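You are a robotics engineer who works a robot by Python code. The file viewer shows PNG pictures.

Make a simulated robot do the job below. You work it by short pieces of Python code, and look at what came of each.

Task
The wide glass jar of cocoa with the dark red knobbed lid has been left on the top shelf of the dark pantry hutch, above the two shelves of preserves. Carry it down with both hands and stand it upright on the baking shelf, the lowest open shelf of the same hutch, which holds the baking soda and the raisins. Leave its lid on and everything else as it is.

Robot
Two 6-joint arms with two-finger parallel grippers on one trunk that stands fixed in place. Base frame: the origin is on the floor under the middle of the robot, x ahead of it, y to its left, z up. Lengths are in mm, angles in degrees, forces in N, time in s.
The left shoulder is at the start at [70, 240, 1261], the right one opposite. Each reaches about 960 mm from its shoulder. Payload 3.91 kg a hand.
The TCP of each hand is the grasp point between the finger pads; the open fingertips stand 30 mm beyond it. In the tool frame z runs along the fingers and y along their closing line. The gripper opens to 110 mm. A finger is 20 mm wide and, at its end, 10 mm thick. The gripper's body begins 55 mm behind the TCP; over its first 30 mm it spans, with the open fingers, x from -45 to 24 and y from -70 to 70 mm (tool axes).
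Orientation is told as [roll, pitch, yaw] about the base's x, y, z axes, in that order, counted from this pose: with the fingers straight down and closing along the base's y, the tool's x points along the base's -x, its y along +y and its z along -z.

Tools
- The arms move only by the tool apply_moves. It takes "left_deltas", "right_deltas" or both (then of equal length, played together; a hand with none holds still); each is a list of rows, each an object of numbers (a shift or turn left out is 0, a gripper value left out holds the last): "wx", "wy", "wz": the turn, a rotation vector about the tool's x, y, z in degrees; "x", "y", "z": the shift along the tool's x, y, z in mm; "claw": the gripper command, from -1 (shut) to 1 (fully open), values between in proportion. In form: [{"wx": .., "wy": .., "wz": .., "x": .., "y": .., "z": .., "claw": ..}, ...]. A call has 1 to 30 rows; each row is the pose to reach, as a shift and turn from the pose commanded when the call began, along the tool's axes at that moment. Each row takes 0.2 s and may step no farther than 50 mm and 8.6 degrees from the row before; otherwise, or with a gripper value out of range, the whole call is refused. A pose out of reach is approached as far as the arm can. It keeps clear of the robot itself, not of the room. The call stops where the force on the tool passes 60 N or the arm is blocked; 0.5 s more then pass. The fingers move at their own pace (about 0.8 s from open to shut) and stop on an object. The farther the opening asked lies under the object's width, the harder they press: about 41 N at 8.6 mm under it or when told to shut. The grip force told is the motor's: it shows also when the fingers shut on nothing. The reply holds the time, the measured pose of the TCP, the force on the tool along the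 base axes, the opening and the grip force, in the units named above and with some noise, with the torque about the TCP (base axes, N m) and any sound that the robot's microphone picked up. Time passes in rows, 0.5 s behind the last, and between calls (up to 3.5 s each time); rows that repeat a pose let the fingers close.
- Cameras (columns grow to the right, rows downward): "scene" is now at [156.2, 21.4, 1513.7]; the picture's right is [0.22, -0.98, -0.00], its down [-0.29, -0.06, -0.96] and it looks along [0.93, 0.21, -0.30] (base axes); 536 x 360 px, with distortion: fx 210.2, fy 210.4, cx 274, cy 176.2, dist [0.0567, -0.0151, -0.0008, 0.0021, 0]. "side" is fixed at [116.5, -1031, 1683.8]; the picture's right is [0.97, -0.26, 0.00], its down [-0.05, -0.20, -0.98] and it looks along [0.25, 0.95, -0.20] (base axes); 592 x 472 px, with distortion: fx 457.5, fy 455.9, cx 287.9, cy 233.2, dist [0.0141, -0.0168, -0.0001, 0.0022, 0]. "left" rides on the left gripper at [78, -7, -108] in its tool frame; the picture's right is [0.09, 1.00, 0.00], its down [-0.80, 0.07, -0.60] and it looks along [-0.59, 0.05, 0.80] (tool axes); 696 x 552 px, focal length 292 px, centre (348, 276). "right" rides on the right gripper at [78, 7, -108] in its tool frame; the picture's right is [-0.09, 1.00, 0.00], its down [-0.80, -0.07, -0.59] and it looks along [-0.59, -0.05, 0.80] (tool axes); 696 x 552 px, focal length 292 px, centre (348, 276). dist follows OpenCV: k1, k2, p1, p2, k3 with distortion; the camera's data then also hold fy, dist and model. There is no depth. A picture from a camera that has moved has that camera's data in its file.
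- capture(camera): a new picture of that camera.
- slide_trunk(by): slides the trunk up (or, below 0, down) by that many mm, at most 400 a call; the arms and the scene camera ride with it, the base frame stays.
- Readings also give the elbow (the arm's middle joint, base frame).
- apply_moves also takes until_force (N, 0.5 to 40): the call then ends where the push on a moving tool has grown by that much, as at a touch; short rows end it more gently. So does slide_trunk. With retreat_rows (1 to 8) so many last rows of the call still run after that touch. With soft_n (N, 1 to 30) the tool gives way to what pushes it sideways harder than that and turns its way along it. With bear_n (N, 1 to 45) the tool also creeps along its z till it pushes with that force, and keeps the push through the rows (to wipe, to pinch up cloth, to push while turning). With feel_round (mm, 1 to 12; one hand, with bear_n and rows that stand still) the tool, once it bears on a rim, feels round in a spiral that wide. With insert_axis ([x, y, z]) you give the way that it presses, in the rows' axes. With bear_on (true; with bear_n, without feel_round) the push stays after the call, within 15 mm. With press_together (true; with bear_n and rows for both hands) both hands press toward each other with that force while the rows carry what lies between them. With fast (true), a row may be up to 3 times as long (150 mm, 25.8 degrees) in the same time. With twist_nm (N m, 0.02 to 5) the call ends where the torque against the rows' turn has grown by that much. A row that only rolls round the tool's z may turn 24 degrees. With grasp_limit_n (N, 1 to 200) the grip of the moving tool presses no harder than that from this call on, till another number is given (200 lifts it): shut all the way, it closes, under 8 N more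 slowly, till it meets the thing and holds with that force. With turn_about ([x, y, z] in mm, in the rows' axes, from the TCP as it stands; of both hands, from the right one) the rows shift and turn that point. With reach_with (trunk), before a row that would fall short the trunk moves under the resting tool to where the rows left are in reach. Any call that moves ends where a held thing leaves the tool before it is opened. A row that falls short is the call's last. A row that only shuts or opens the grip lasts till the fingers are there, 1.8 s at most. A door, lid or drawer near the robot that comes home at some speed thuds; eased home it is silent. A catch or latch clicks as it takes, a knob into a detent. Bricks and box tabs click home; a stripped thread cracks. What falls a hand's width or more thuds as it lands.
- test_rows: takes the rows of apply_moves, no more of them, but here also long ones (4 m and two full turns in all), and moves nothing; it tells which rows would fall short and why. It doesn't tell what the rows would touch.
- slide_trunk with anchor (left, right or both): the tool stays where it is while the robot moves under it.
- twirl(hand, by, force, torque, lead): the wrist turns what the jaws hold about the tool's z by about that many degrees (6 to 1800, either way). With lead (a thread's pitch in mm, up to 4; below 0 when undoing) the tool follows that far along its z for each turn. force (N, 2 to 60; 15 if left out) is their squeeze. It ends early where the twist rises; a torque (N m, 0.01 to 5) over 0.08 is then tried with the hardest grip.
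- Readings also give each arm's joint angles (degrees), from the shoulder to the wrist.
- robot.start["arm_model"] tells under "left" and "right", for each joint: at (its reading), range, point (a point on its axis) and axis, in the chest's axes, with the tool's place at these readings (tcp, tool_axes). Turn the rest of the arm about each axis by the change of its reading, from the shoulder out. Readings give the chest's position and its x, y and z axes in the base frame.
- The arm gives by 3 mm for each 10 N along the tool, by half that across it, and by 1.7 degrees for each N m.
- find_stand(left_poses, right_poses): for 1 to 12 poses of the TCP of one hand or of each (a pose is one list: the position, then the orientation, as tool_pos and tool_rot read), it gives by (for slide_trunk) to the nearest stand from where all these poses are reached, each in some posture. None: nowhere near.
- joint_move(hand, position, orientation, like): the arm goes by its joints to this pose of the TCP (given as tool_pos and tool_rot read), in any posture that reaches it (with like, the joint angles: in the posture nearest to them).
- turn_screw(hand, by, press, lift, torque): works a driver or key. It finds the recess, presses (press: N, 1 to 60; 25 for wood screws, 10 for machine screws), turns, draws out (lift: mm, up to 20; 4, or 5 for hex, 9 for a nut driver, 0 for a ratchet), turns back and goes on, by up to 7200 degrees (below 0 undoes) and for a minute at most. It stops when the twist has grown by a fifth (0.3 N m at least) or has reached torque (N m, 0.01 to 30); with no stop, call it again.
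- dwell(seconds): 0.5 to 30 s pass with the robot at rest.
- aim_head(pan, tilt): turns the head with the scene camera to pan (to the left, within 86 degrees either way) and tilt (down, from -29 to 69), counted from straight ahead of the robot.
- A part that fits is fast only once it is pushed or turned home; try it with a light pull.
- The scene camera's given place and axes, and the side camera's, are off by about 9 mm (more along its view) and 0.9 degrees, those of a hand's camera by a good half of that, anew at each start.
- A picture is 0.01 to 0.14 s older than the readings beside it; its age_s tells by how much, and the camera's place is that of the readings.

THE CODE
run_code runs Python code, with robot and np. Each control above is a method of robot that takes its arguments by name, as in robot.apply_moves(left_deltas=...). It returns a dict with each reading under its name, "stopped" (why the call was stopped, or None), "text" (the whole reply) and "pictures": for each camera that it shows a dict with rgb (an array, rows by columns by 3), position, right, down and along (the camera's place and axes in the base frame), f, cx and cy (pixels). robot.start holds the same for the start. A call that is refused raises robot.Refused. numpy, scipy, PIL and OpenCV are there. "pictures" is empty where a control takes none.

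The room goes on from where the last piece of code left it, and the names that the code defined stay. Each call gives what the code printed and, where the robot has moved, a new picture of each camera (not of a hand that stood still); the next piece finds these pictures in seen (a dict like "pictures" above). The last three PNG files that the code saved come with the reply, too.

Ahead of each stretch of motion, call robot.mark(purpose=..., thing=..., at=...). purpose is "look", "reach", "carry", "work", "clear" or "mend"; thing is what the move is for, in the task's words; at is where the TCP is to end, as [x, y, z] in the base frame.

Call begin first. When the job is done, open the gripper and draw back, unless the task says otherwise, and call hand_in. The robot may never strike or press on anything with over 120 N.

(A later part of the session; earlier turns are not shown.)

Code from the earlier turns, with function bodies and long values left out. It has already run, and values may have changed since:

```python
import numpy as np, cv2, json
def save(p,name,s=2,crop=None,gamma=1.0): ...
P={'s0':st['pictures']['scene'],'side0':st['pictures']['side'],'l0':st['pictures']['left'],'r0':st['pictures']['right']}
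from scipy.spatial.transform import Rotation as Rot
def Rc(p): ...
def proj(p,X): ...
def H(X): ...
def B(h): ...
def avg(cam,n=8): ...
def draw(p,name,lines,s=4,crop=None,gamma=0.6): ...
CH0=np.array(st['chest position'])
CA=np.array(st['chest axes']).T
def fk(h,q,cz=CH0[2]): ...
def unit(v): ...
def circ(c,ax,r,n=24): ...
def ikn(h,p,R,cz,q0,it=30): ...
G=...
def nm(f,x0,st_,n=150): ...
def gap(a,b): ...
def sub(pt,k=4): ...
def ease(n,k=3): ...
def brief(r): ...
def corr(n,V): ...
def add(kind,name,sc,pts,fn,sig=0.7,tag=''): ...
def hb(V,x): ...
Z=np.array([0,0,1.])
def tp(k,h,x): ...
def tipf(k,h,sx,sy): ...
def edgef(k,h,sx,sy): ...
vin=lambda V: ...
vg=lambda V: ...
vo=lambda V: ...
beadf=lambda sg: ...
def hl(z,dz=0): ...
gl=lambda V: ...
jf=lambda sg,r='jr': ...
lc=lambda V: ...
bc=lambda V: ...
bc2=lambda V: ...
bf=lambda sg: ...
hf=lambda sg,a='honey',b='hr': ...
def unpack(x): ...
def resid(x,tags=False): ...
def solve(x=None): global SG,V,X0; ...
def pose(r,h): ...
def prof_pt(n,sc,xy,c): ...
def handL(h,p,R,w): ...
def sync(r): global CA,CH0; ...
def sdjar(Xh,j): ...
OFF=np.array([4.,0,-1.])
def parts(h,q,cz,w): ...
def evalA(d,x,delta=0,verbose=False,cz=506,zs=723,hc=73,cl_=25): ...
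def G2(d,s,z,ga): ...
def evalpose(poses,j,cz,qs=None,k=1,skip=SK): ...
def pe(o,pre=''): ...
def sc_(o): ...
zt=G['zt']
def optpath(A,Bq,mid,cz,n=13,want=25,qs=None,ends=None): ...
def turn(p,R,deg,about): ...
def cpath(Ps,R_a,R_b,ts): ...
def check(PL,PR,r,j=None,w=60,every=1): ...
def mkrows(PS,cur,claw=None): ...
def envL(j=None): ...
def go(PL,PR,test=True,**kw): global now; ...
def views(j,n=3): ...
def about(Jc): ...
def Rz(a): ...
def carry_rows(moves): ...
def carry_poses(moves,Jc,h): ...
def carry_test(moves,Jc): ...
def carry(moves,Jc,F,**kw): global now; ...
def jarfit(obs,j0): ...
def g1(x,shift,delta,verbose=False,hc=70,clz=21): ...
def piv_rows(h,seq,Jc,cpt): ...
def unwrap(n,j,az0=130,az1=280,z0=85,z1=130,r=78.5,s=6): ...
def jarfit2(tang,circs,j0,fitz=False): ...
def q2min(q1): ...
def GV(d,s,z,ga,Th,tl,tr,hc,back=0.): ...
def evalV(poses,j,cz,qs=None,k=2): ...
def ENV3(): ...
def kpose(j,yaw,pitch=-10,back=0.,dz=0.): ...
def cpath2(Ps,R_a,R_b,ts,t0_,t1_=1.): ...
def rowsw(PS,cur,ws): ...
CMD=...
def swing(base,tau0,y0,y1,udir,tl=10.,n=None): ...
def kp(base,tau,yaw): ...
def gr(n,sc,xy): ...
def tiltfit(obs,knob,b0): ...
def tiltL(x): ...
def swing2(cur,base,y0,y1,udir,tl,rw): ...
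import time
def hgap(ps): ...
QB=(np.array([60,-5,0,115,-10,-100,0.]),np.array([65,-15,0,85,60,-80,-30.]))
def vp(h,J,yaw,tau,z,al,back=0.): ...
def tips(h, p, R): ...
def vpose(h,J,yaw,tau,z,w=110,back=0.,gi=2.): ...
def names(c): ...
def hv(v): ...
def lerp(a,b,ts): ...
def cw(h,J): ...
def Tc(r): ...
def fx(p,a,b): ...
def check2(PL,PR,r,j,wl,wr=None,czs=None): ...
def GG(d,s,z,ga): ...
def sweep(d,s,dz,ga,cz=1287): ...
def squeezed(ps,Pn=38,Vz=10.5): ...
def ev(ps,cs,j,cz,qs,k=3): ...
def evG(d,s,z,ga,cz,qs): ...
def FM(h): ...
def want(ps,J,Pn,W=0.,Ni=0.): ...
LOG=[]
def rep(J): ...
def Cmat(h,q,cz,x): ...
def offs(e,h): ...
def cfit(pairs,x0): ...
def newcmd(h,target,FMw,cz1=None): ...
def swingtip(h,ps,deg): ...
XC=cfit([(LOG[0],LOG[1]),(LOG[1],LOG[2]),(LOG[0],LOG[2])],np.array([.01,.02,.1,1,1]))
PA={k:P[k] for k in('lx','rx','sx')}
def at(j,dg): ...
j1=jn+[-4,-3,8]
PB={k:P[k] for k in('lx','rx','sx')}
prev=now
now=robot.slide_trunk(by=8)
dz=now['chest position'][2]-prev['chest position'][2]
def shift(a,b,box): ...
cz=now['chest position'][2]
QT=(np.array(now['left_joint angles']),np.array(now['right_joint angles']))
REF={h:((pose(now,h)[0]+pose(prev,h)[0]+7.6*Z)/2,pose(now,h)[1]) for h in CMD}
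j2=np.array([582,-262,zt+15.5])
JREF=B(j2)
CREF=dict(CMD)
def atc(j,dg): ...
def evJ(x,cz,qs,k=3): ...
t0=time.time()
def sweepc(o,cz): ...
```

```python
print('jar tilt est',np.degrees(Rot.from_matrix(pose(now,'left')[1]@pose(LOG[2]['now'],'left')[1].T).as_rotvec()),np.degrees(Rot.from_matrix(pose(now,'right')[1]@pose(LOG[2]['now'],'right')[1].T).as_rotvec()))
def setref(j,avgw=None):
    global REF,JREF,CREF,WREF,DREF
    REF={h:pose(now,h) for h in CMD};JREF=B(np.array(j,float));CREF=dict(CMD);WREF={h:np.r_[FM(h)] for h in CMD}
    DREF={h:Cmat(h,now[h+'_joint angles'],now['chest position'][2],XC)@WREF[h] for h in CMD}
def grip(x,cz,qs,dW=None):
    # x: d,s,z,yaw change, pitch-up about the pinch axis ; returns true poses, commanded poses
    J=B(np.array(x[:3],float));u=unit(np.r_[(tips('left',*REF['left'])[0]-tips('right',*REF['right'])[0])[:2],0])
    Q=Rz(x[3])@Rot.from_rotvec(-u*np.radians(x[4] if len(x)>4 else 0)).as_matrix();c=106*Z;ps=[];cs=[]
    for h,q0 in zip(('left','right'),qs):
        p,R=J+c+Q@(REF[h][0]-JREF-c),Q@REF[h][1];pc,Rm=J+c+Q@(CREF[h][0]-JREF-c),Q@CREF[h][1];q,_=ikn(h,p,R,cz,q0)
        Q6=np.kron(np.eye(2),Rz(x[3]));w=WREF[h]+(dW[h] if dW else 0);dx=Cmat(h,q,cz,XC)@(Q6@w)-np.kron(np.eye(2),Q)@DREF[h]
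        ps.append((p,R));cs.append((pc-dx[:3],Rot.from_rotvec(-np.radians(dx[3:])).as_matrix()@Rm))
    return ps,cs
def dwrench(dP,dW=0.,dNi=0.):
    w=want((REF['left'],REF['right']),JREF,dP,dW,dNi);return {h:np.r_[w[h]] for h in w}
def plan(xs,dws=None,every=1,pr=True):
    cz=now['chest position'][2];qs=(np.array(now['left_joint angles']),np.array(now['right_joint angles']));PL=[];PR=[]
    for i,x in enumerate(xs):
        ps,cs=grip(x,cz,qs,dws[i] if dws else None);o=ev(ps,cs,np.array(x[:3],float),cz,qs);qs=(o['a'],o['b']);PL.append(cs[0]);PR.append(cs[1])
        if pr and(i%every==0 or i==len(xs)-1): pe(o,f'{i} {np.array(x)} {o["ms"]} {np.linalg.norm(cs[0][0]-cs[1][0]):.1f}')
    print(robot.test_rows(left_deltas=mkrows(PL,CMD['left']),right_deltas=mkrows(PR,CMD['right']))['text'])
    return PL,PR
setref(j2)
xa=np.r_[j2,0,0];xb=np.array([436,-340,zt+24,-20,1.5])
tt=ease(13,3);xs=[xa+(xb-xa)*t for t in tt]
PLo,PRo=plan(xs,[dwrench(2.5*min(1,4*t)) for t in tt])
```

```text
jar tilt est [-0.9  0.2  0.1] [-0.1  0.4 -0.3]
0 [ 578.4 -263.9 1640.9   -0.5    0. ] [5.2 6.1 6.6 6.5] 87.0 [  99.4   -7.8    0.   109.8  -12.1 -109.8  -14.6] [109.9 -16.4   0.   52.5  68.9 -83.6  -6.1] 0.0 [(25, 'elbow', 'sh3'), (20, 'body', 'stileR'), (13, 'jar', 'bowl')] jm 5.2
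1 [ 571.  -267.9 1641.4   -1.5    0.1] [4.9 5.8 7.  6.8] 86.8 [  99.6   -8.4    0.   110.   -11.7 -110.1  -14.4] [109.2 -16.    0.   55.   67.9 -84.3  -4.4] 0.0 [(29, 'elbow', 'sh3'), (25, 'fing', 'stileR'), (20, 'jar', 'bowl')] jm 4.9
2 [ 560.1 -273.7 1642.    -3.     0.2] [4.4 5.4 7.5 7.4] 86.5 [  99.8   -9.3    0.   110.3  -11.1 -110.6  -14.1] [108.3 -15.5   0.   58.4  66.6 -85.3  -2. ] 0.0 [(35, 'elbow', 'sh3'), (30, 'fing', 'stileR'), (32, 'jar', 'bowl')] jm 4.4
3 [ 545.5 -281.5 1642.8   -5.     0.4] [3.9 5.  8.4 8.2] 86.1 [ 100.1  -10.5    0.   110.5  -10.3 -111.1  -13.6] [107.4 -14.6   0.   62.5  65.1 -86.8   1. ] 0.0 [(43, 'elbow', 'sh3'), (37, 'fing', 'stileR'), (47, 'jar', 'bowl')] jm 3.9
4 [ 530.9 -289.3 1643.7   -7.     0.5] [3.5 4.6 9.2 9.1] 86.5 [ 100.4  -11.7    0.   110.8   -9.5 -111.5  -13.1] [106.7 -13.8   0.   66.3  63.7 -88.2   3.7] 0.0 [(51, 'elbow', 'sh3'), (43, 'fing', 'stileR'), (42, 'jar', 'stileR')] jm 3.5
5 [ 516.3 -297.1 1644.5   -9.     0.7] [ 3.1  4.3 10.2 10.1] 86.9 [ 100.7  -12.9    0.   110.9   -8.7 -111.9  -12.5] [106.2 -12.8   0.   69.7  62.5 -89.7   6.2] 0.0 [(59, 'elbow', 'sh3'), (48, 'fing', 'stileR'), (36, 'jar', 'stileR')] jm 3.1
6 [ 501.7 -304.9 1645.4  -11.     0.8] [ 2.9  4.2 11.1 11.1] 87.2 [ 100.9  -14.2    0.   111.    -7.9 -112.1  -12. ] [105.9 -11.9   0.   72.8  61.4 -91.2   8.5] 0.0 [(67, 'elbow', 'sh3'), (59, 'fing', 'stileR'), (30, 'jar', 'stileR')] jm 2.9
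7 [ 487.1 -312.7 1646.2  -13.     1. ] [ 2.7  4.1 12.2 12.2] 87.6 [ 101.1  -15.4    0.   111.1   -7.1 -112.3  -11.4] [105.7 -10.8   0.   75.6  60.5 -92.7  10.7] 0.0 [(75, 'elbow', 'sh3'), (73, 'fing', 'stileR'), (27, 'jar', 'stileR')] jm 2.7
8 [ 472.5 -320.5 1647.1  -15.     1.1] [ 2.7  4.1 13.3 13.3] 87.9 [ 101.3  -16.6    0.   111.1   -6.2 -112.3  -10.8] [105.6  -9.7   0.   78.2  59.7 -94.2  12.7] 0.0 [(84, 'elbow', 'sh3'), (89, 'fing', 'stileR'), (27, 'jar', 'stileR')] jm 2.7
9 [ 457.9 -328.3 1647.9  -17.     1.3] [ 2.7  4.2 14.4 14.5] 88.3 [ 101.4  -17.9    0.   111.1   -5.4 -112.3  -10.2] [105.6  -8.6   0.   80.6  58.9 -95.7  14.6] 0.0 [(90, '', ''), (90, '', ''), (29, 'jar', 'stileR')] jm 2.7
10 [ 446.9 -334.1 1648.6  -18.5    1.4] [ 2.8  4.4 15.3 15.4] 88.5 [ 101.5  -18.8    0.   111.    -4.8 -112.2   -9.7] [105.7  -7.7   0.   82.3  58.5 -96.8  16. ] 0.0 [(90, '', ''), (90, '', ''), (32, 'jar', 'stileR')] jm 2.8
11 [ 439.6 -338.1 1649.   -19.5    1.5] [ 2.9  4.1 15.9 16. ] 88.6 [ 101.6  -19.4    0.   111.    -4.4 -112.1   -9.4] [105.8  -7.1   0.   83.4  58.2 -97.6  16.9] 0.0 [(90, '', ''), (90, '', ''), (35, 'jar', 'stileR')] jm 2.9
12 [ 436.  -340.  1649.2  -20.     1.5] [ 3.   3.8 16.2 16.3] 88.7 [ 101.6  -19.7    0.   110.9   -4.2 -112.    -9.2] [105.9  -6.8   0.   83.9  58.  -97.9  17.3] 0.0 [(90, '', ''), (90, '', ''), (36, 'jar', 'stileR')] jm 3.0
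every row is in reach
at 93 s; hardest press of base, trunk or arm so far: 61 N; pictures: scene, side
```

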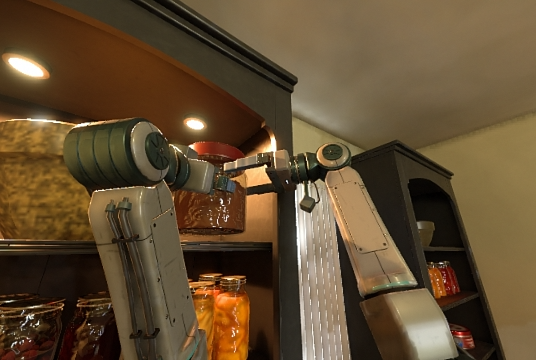

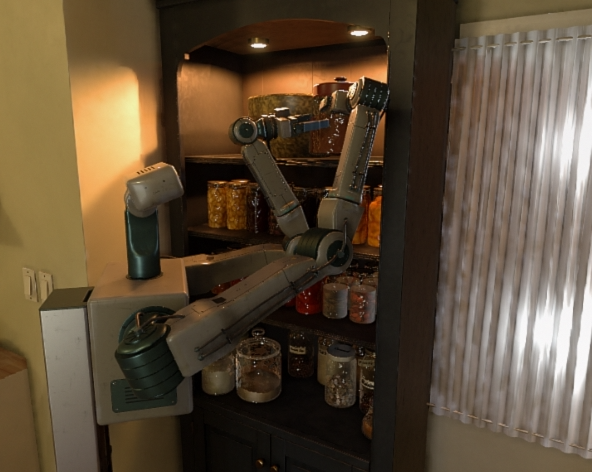

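```python
print('virtual gap',hgap((CMD['left'],CMD['right'])),hgap((PLo[3],PRo[3])),hgap((PLo[-1],PRo[-1])),'true',hgap((REF['left'],REF['right'])))
def held():
    FL,FR=FM('left')[0],FM('right')[0];return 30<np.hypot(*FL[:2])<47 and 30<np.hypot(*FR[:2])<47 and -25<FL[2]+FR[2]<-17 and np.hypot(*(FL+FR)[:2])<4
def creep(A):
    for k,bx in(('rx',(245,220,300,240)),('rx',(255,255,300,320)),('lx',(280,250,420,285))): print(k,bx,shift(A[k],P[k],bx))
PC={k:P[k] for k in('lx','rx','sx')}
robot.mark(purpose='carry',thing='jar of cocoa',at=[float(v) for v in grip(xb,cz,QT)[0][1][0]])
ok=go(PLo[:2],PRo[:2]);rep(B(xs[1][:3]));xcur=xs[1]
for k,c in(('lx','left'),('rx','right')): P[k]=avg(c,2)
creep(PC);s_=shift(PC['lx'],P['lx'],(280,250,420,285))
if ok and held() and s_ and np.hypot(*s_[1])<1.2:
    t2=tt[1]+(1-tt[1])*ease(12,3);xs2=[xa+(xb-xa)*t for t in t2]
    PL2,PR2=plan(xs2,[dwrench(2.5*min(1,4*t)) for t in t2],pr=False)
    ok=go(PL2,PR2);rep(B(xb[:3]));xcur=xb
views(xcur[:3]);creep(PC)
```

```text
virtual gap (28.5, 'fing', 'fing') (28.3, 'fing', 'fing') (26.1, 'fing', 'fing') true (21.6, 'fing', 'fing')
stopped: None t 94.1 chest [7.6, 1.1, 1293.4]
left [501.3, 207.0, 1732.9] [130.7, -76.6, -127.5] F [-26.7, 24.1, -9.9] M [-1.4, -0.14, 1.76] w 109.9 q [100.0, -8.0, 0.0, 110.0, -11.1, -110.6, -14.5]
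right [575.5, 125.2, 1760.2] [59.2, -79.5, 23.1] F [25.0, -24.8, -10.9] M [-0.41, 0.58, -2.04] w 110.2 q [109.2, -16.2, 0.0, 55.5, 68.2, -84.3, -4.1]
left joints allow a turn about the tool's z of : [150.0, -180.0]
right joints allow a turn about the tool's z of : [180.0, -160.0]
hardest press of base, trunk or arm so far : 61 N
stops so far : 1
left measured - planned [-10.   12.7  -2.9] 4.8
right measured - planned [13.7 -5.  -5.3] 4.8
left outer [ 557.2 -189.8 1747. ] r 79.3 inner r 84.6 N,T,V [35.7 -4.6 -9.9] M about outer tip (n,t,z) [ 414.3  311.1 -326.7]
right outer [ 550.1 -345.2 1748.9] r 80.2 inner r 85.7 N,T,V [ 34.    9.2 -10.9] M about outer tip (n,t,z) [-153.1  216.9  -74.2]
span 155.7 mid [ 553.7 -267.5 1747.9] sumF [ -1.7  -0.7 -20.8]
rx (245, 220, 300, 240) (0.98, [-1.25, -0.58])
rx (255, 255, 300, 320) (0.99, [-1.05, -0.7])
lx (280, 250, 420, 285) (0.95, [0.07, 0.26])
every row is in reach
stopped: None t 97.4 chest [8.3, 1.3, 1293.9]
left [459.8, 89.3, 1739.2] [131.8, -75.3, -147.5] F [-18.1, 33.5, -11.9] M [-1.23, 0.46, 1.64] w 109.9 q [102.1, -19.2, 0.0, 111.1, -3.2, -112.6, -8.9]
right [501.9, -12.9, 1767.0] [62.7, -80.6, 1.0] F [19.3, -34.3, -10.0] M [-0.24, 0.54, -2.17] w 110.2 q [105.9, -6.9, 0.0, 84.8, 58.3, -98.1, 18.0]
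left joints allow a turn about the tool's z of : [160.0, -180.0]
right joints allow a turn about the tool's z of : [150.0, -180.0]
hardest press of base, trunk or arm so far : 61 N
stops so far : 1
left measured - planned [-4.8 14.6 -3.2] 4.6
right measured - planned [ 9.6 -7.9 -2.9] 5.1
left outer [ 447.6 -262.7 1754.6] r 78.2 inner r 84.5 N,T,V [ 37.7  -5.5 -11.9] M about outer tip (n,t,z) [ 311.    17.1 -548.9]
right outer [ 389.6 -406.9 1756.8] r 81.4 inner r 87.6 N,T,V [ 37.2  12.8 -10. ] M about outer tip (n,t,z) [-96.2 155.7 -14.1]
span 155.4 mid [ 418.6 -334.8 1755.7] sumF [  1.2  -0.8 -21.9]
rx (245, 220, 300, 240) (0.73, [-1.13, -2.94])
rx (255, 255, 300, 320) (0.44, [-3.19, -1.77])
lx (280, 250, 420, 285) (0.79, [0.48, 0.66])
at 97 s; hardest press of base, trunk or arm so far: 61 N; pictures: scene, right, left, side, a.png, b.png
```

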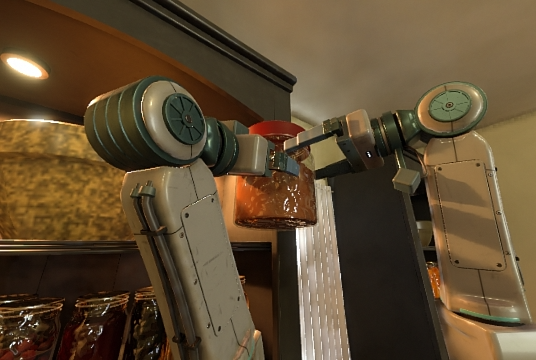

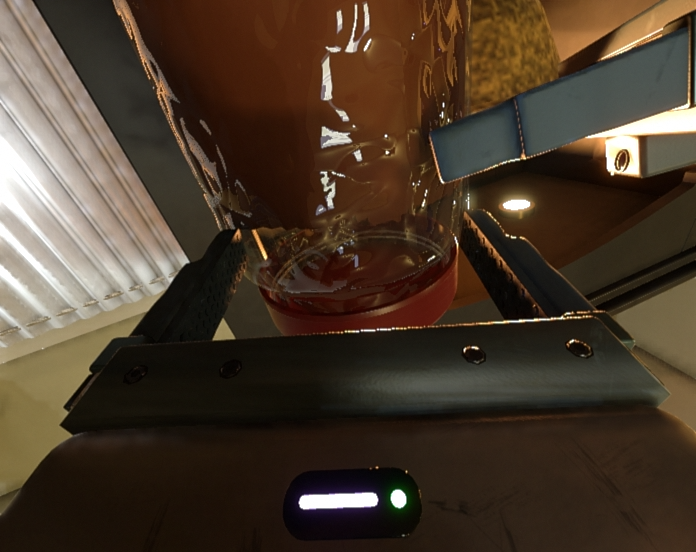

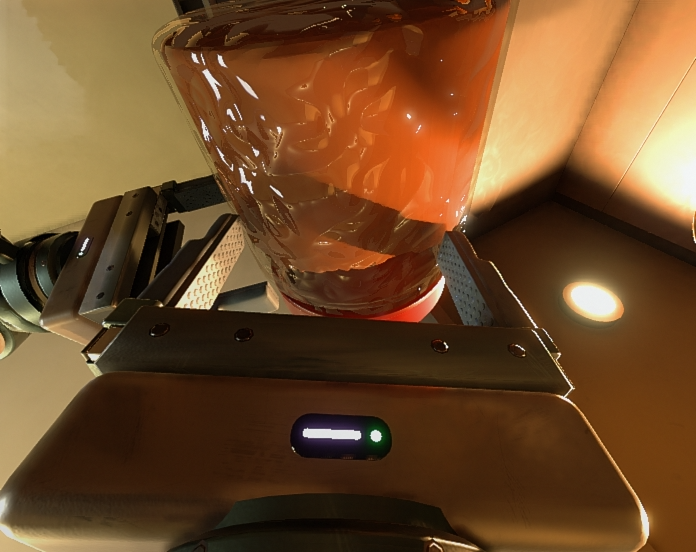

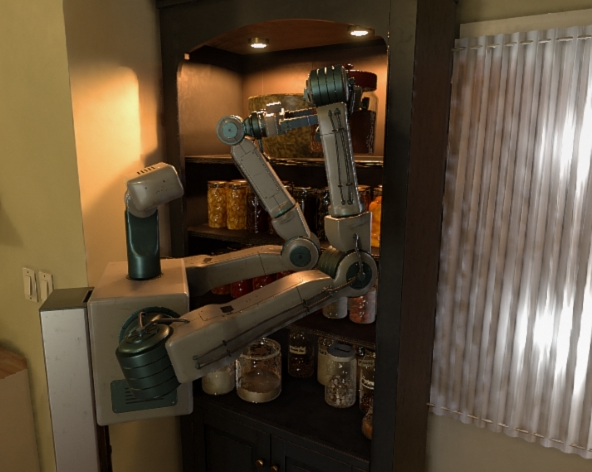

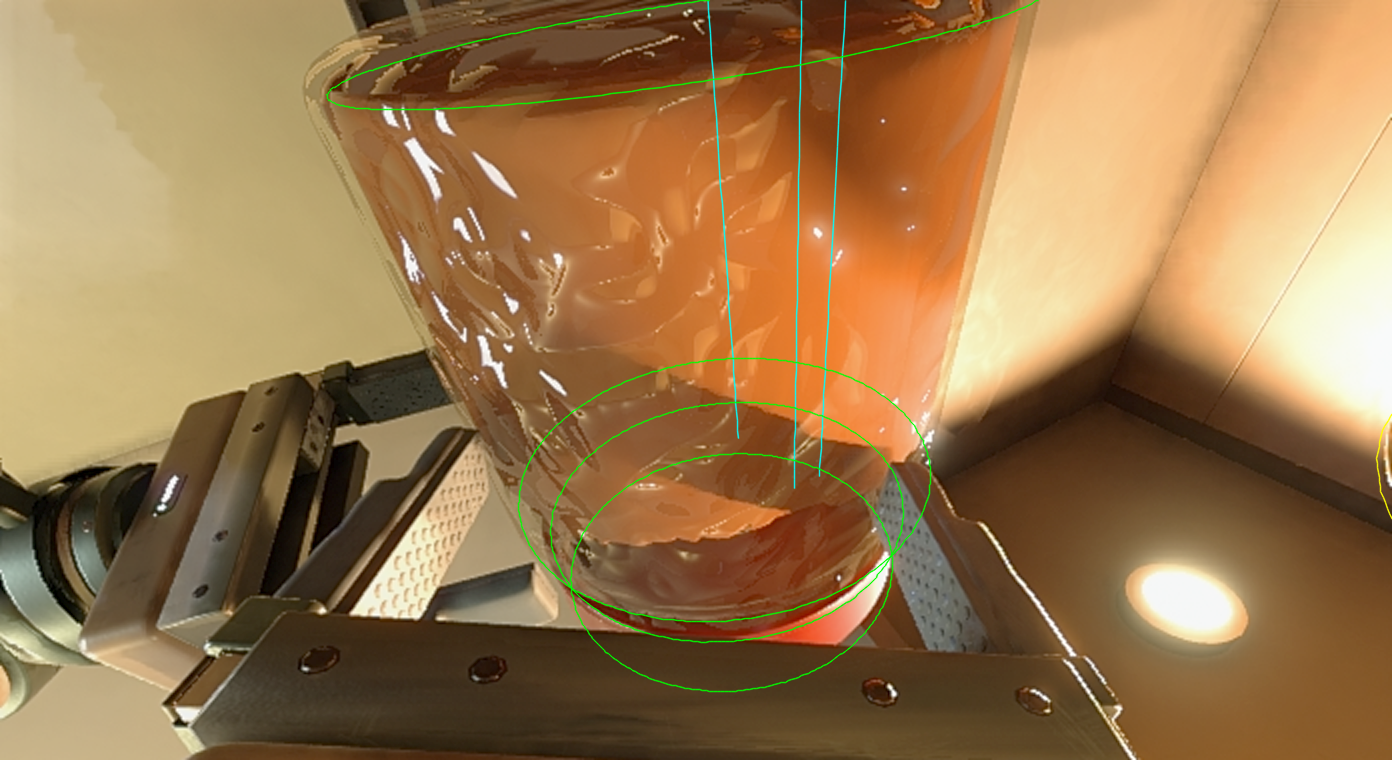

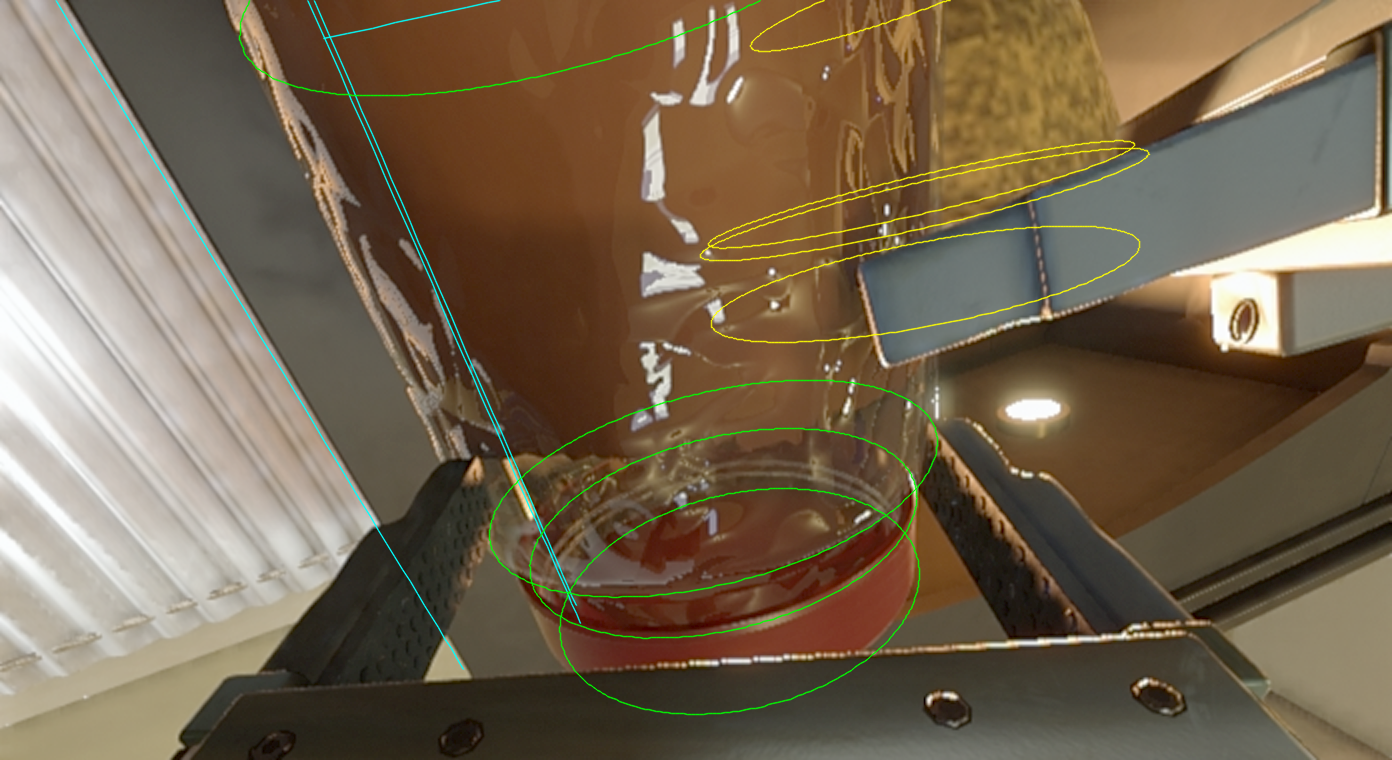

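```python
PD={k:P[k] for k in('lx','rx','sx')}
print(now['trunk travel left (down, up)'])
robot.mark(purpose='carry',thing='jar of cocoa',at=[float(v) for v in pose(now,'right')[0]-787*Z])
def trunk(by):
    global now
    z0=now['chest position'][2];now=robot.slide_trunk(by=by);brief(now);dz=now['chest position'][2]-z0;print('dz',dz)
    if abs(dz-by)<2: dz=by
    for h in CMD: CMD[h]=(CMD[h][0]+dz*Z,CMD[h][1]);print(h,pose(now,h)[0]-CMD[h][0])
    return dz
xcur=xcur.copy();xcur[2]+=trunk(-394);rep(B(xcur[:3]))
if not now['stopped'] and held():
    P['smid']=avg('scene',2)
    xcur[2]+=trunk(max(-394,now['trunk travel left (down, up)'][0]+1));rep(B(xcur[:3]))
views(xcur[:3]);creep(PD)
draw(corr('sx',V),'c.png',envL(xcur[:3]),3,None,0.6)
```

```text
[-791.0, 149.0]
stopped: None t 102.7 chest [4.7, -0.3, 902.1]
left [457.7, 87.8, 1345.2] [132.1, -75.4, -147.5] F [-17.4, 32.8, -12.2] M [-1.28, 0.46, 1.68] w 109.9 q [101.9, -19.3, 0.0, 111.3, -3.4, -112.6, -8.9]
right [500.1, -14.0, 1372.3] [62.3, -80.8, 1.4] F [18.3, -34.0, -10.4] M [-0.24, 0.49, -2.11] w 110.2 q [105.7, -7.0, 0.0, 84.9, 58.3, -98.1, 17.8]
hardest press of base, trunk or arm so far : 61 N
stops so far : 1
dz -391.80000000000007
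left [-6.9 13.1 -5.4]
right [ 7.8 -9.  -5.8]
left outer [ 445.1 -262.  1360.5] r 78.6 inner r 86.8 N,T,V [ 36.5  -6.9 -12.2] M about outer tip (n,t,z) [ 324.    59.2 -446.6]
right outer [ 387.5 -406.4 1362.4] r 82.2 inner r 89.7 N,T,V [ 36.5  12.7 -10.4] M about outer tip (n,t,z) [-13.5 130.3  25.8]
span 155.5 mid [ 416.3 -334.2 1361.4] sumF [  0.9  -1.2 -22.6]
stopped: None t 107.8 chest [3.6, -0.1, 507.7]
left [457.5, 89.3, 951.5] [131.7, -75.5, -147.3] F [-17.2, 32.5, -11.3] M [-1.23, 0.44, 1.61] w 109.9 q [102.0, -19.1, 0.0, 110.9, -3.0, -112.4, -8.8]
right [500.4, -13.7, 977.6] [62.5, -80.7, 1.4] F [18.5, -34.3, -10.2] M [-0.19, 0.54, -2.09] w 110.2 q [105.8, -6.8, 0.0, 84.5, 58.5, -98.0, 17.6]
hardest press of base, trunk or arm so far : 61 N
stops so far : 1
dz -394.40000000000003
left [-7.1 14.6 -5.1]
right [ 8.1 -8.7 -6.5]
left outer [ 446.  -261.   966.7] r 79.6 inner r 86.4 N,T,V [ 36.2  -6.5 -11.3] M about outer tip (n,t,z) [ 330.8   54.  -498.7]
right outer [ 388.1 -406.3  967.5] r 81.8 inner r 89.5 N,T,V [ 36.8  12.7 -10.2] M about outer tip (n,t,z) [-69.1 198.6  67.9]
span 156.4 mid [ 417.  -333.6  967.1] sumF [  1.3  -1.8 -21.5]
rx (245, 220, 300, 240) None
rx (255, 255, 300, 320) (0.61, [-0.95, -0.53])
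lx (280, 250, 420, 285) (0.68, [0.02, -1.07])
at 108 s; hardest press of base, trunk or arm so far: 61 N; pictures: scene, right, left, side, a.png, b.png, c.png
```

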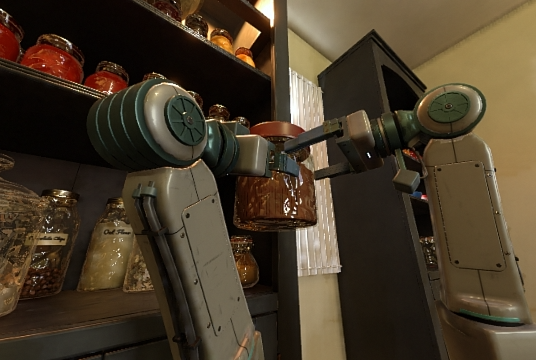

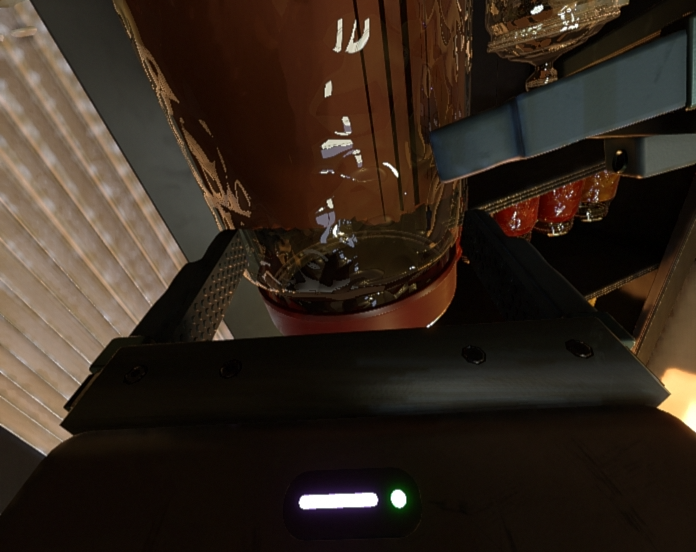

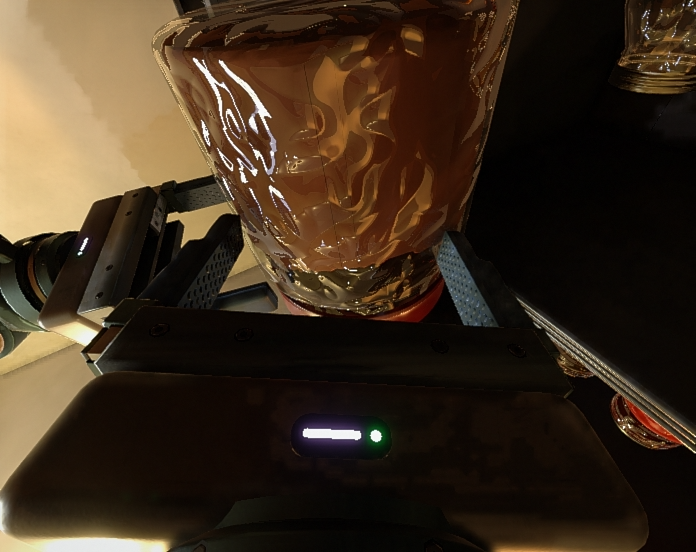

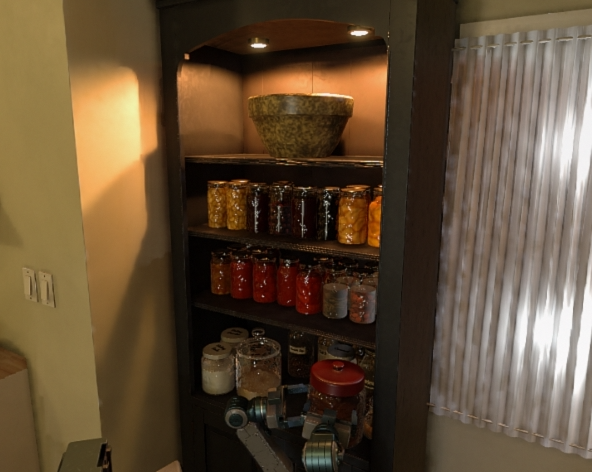

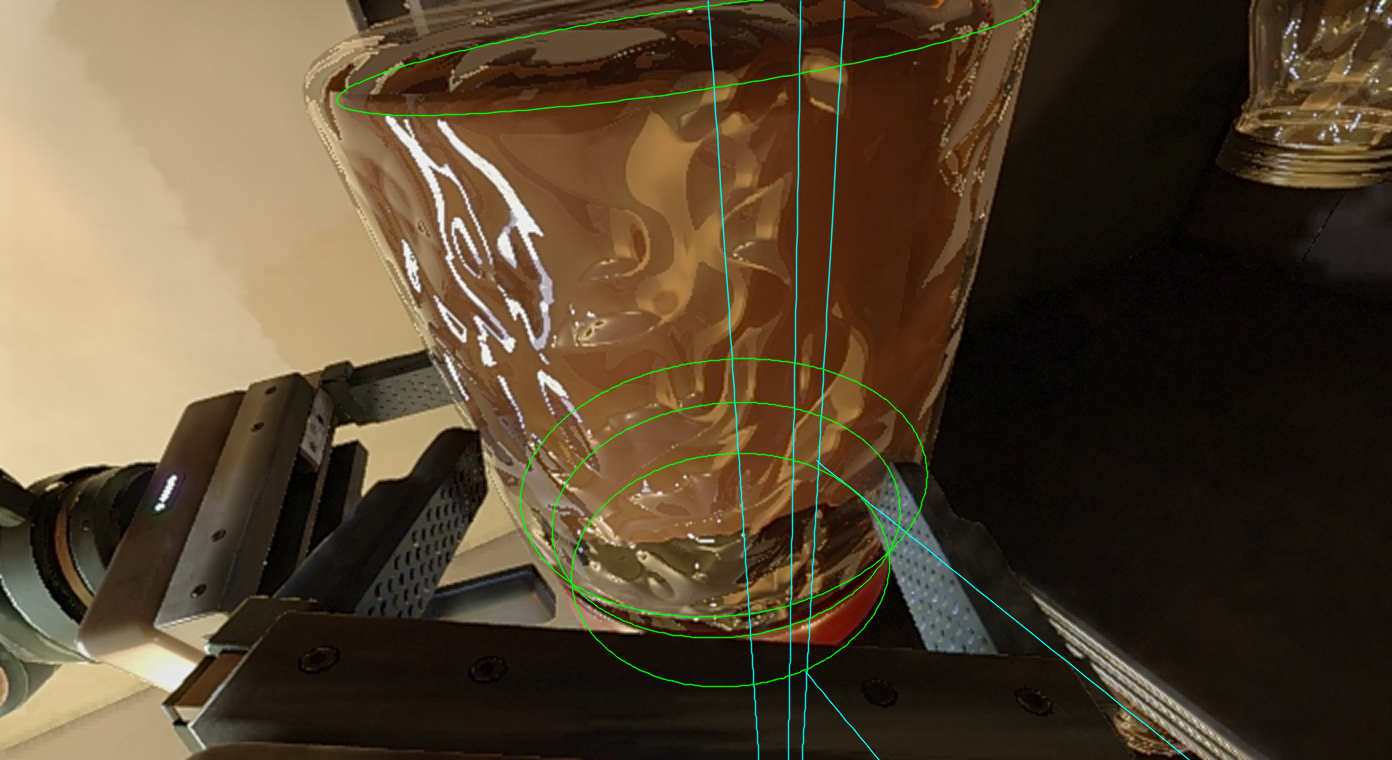

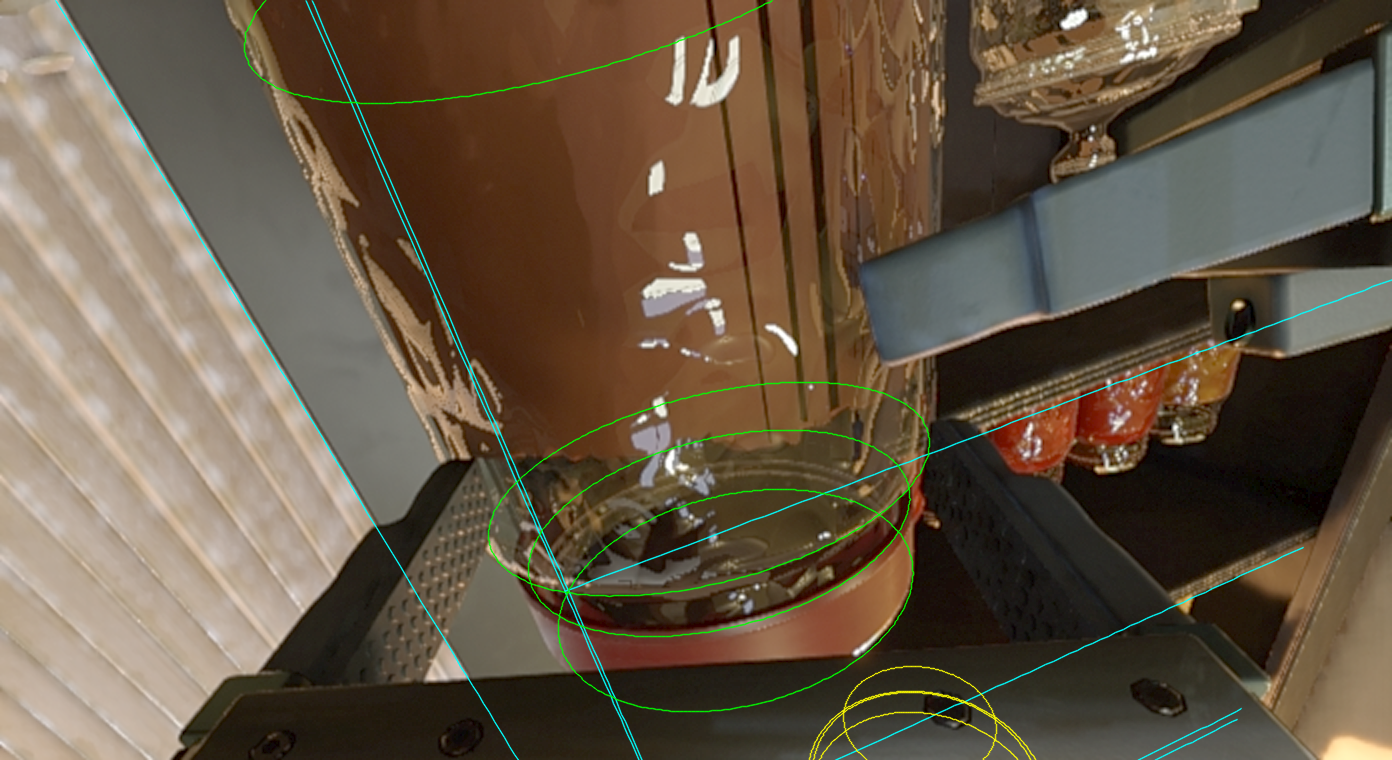

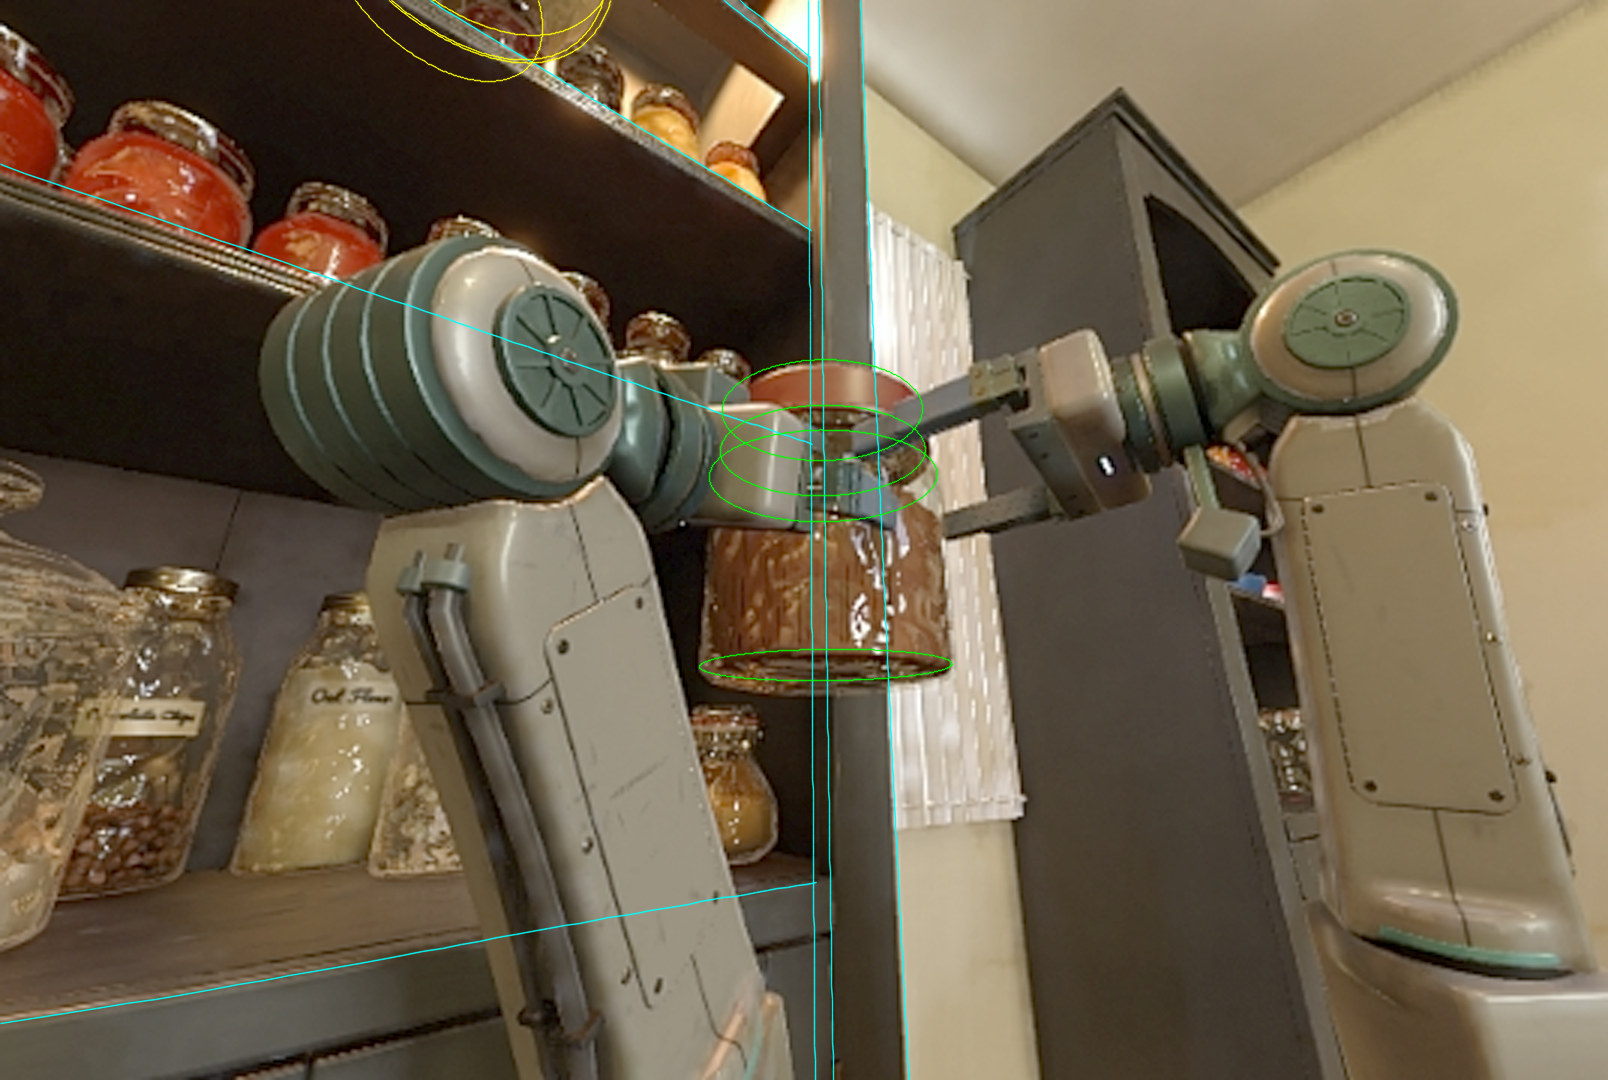

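```python
P['slow']=avg('scene',8);P['llow']=avg('left',6);P['rlow']=avg('right',6)
def botL():
    L=[]
    for c,r_,h_ in((G['honey'],G['honeyr'],60),((786,-202),60,150),((683,86),90,200)):
        for z in(G['zb']+3,G['zb']+h_): L.append((circ(B([*c,z]),Z,r_,48),(255,255,0)))
    L.append(([B([G['df'],s,G['zb']]) for s in np.linspace(-416,280,12)],(255,0,255)))
    return L
save(P['slow'],'a.png',10,(210,220,320,340),0.45)
draw(corr('slow',V),'b.png',envL()+botL(),5,(0,150,320,360),0.5)
draw(corr('llow',V),'c.png',[(circ(B([*G['honey'],z]),Z,r_,48),(255,255,0)) for z,r_ in((783,57),(840,40),(870,40))],4,(480,0,696,160),0.45)
print(list(P.keys()))
```

```text
['s0', 'side0', 'l0', 'r0', 's1', 's2', 'side1', 's3', 'side2', 'l1', 'rV', 'sR', 's4', 'side3', 'r1', 'l2', 's5', 's6', 'side4', 'l3', 'r2', 'lx', 'rx', 'sx', 'l4', 'l5', 'l6', 'r3', 's7', 'side5', 'l7', 'l8', 'r4', 's8', 'side6', 'sidex', 'l9', 'r5', 'l10', 'r6', 'l11', 'r7', 's9', 'side7', 'l12', 'smid', 'slow', 'llow', 'rlow']
at 108 s; hardest press of base, trunk or arm so far: 61 N; pictures: a.png, b.png, c.png
```

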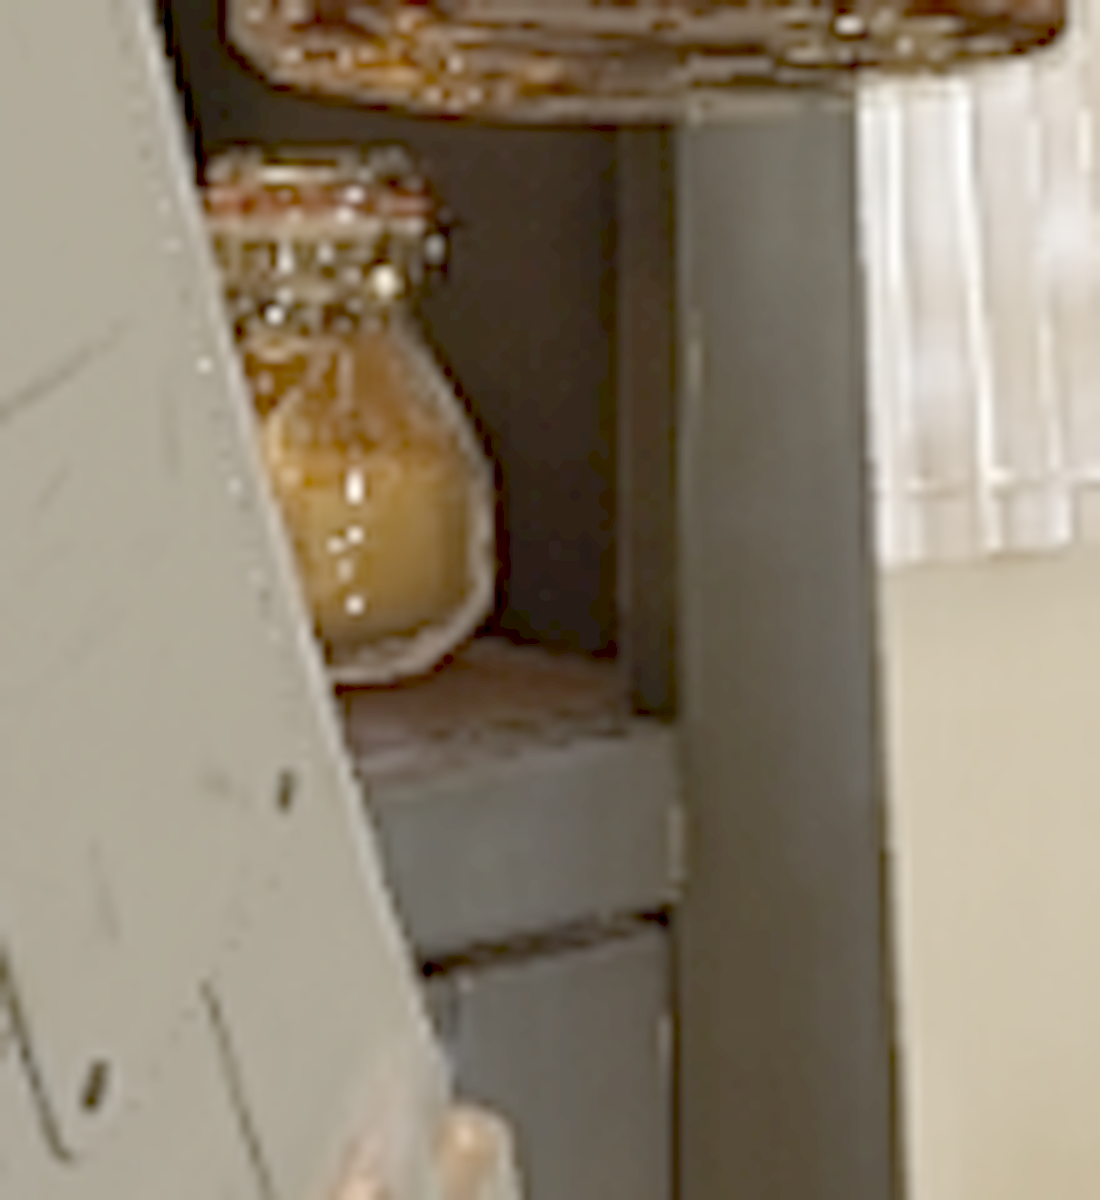

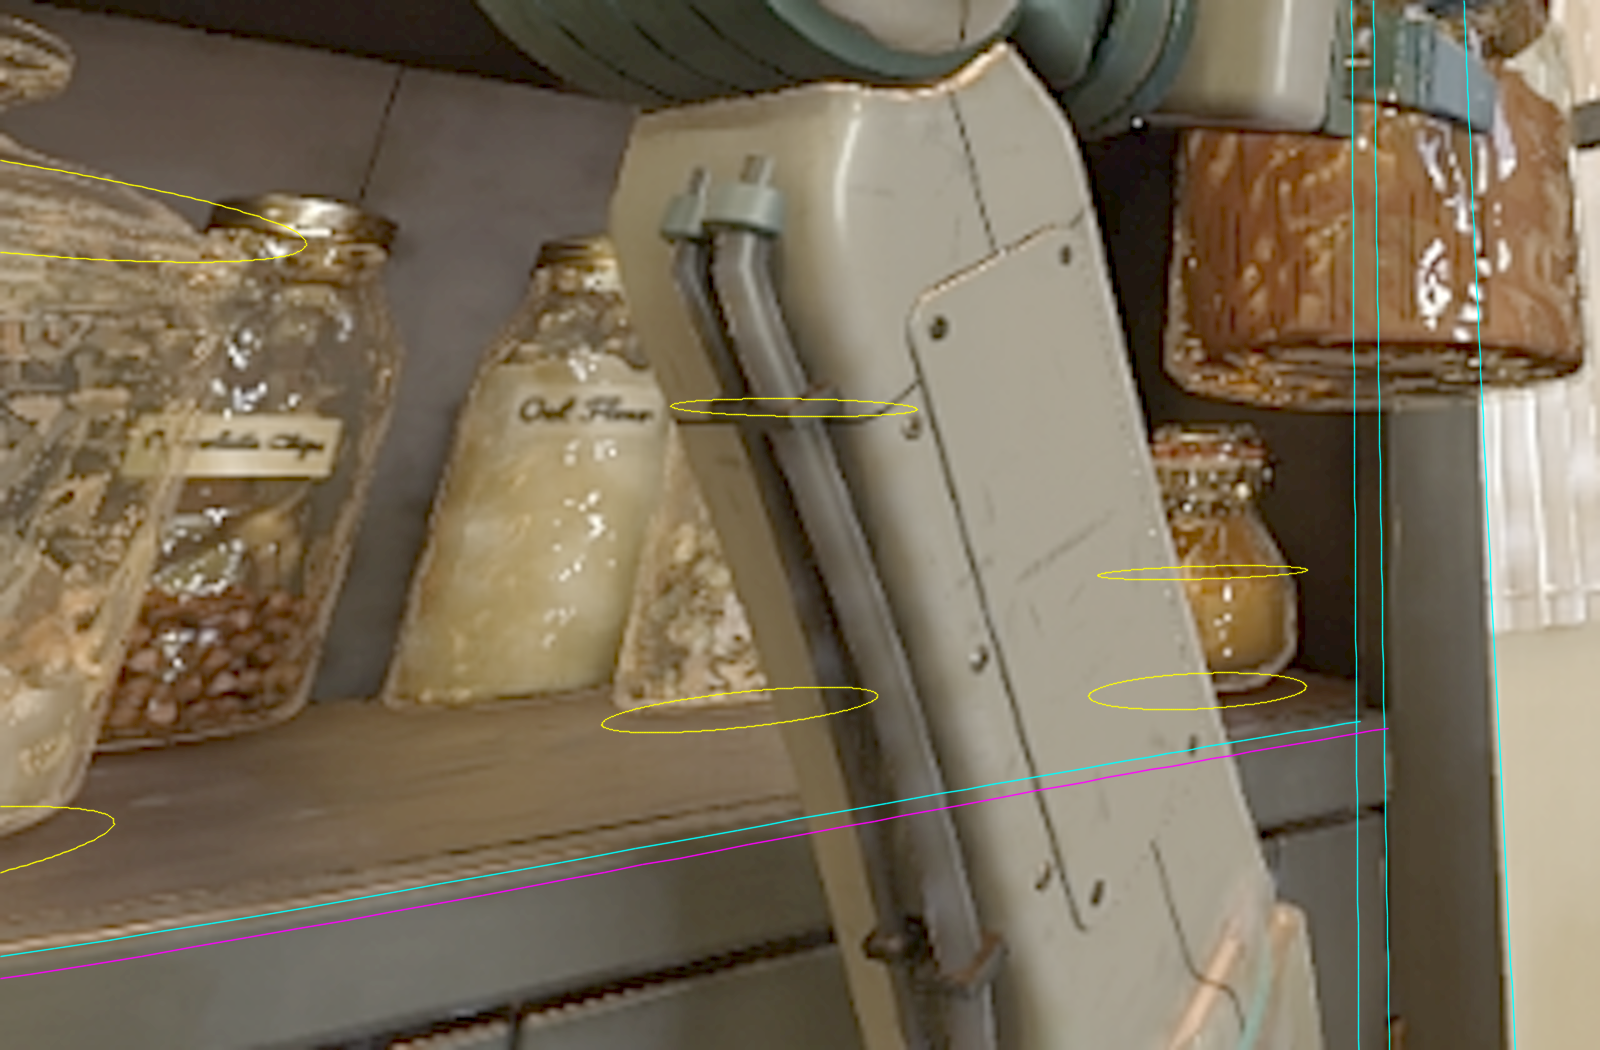

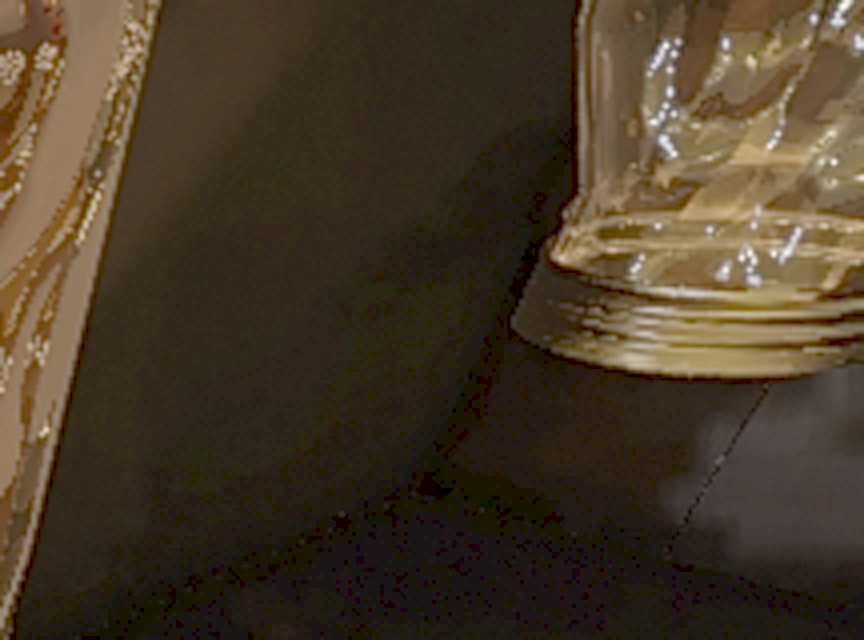

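```python
def hitd(o,d,dd):
    a,b=H(o),H(o+d);t=(dd-a[0])/(b-a)[0];return a+t*(b-a)
def hitz(o,d,z): return H(o+d*(z-o[2])/d[2])
print(hitd(*gr('slow',(10,210,220),(678,718)),528),hitd(*gr('slow',(5,0,150),(0,950)),528),hitd(*gr('slow',(5,0,150),(400,882)),528),hitd(*gr('slow',(5,0,150),(780,812)),528))
ims=[]
for n in('s0','s1','s2','s3','smid','r0','l0','rV','sR'):
    try:
        p=corr(n,V);X=B([*G['honey'],800]);c=(X-p['position'])@Rc(p);uv=proj(p,X[None])[0];print(n,uv,c[2],H(p['position']))
    except Exception as e: print(n,e)
```

```text
[ 528.  -416.1  730.6] [528.  -12.2 728.9] [528.  -81.3 729.6] [ 528.  -170.1  730.4]
s0 [265.3 305.7] 814.3861938087604 [ 116.   -82.8 1516.3]
s1 [362.3 575.1] 453.91105207045905 [ 116.2  -54.8 1561.1]
s2 [329.5 158. ] 898.6079304540775 [ 108.5  -45.8 1465.3]
s3 [329.5 157.9] 898.6048945096737 [ 108.4  -46.1 1465.3]
smid [232.1 462.7] 461.59042249902524 [ 103.3  -80.9 1213.4]
r0 [609.4 233.4] 840.5867130826731 [-177.9 -568.  1541.9]
l0 [276.3 378.6] 253.57799541240468 [ 532.2 -202.2  951.2]
rV [1017.2  -83.5] 408.07860544547384 [ -78.1 -649.  1622.7]
sR [ 286304.3 -302191.2] 95.24517367315929 [ -17.3 -111.6 1503.9]
at 108 s; hardest press of base, trunk or arm so far: 61 N; pictures: none, as the robot has not moved
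```

```python
G['zb']=730.
draw(corr('s2',V),'a.png',envL()+botL(),8,(230,100,370,210),0.45)
draw(corr('l0',V),'b.png',envL()+botL(),2,None,0.45)
draw(corr('s0',V),'c.png',envL()+botL(),8,(170,250,310,360),0.45)
```

```text
at 108 s; hardest press of base, trunk or arm so far: 61 N; pictures: a.png, b.png, c.png
```

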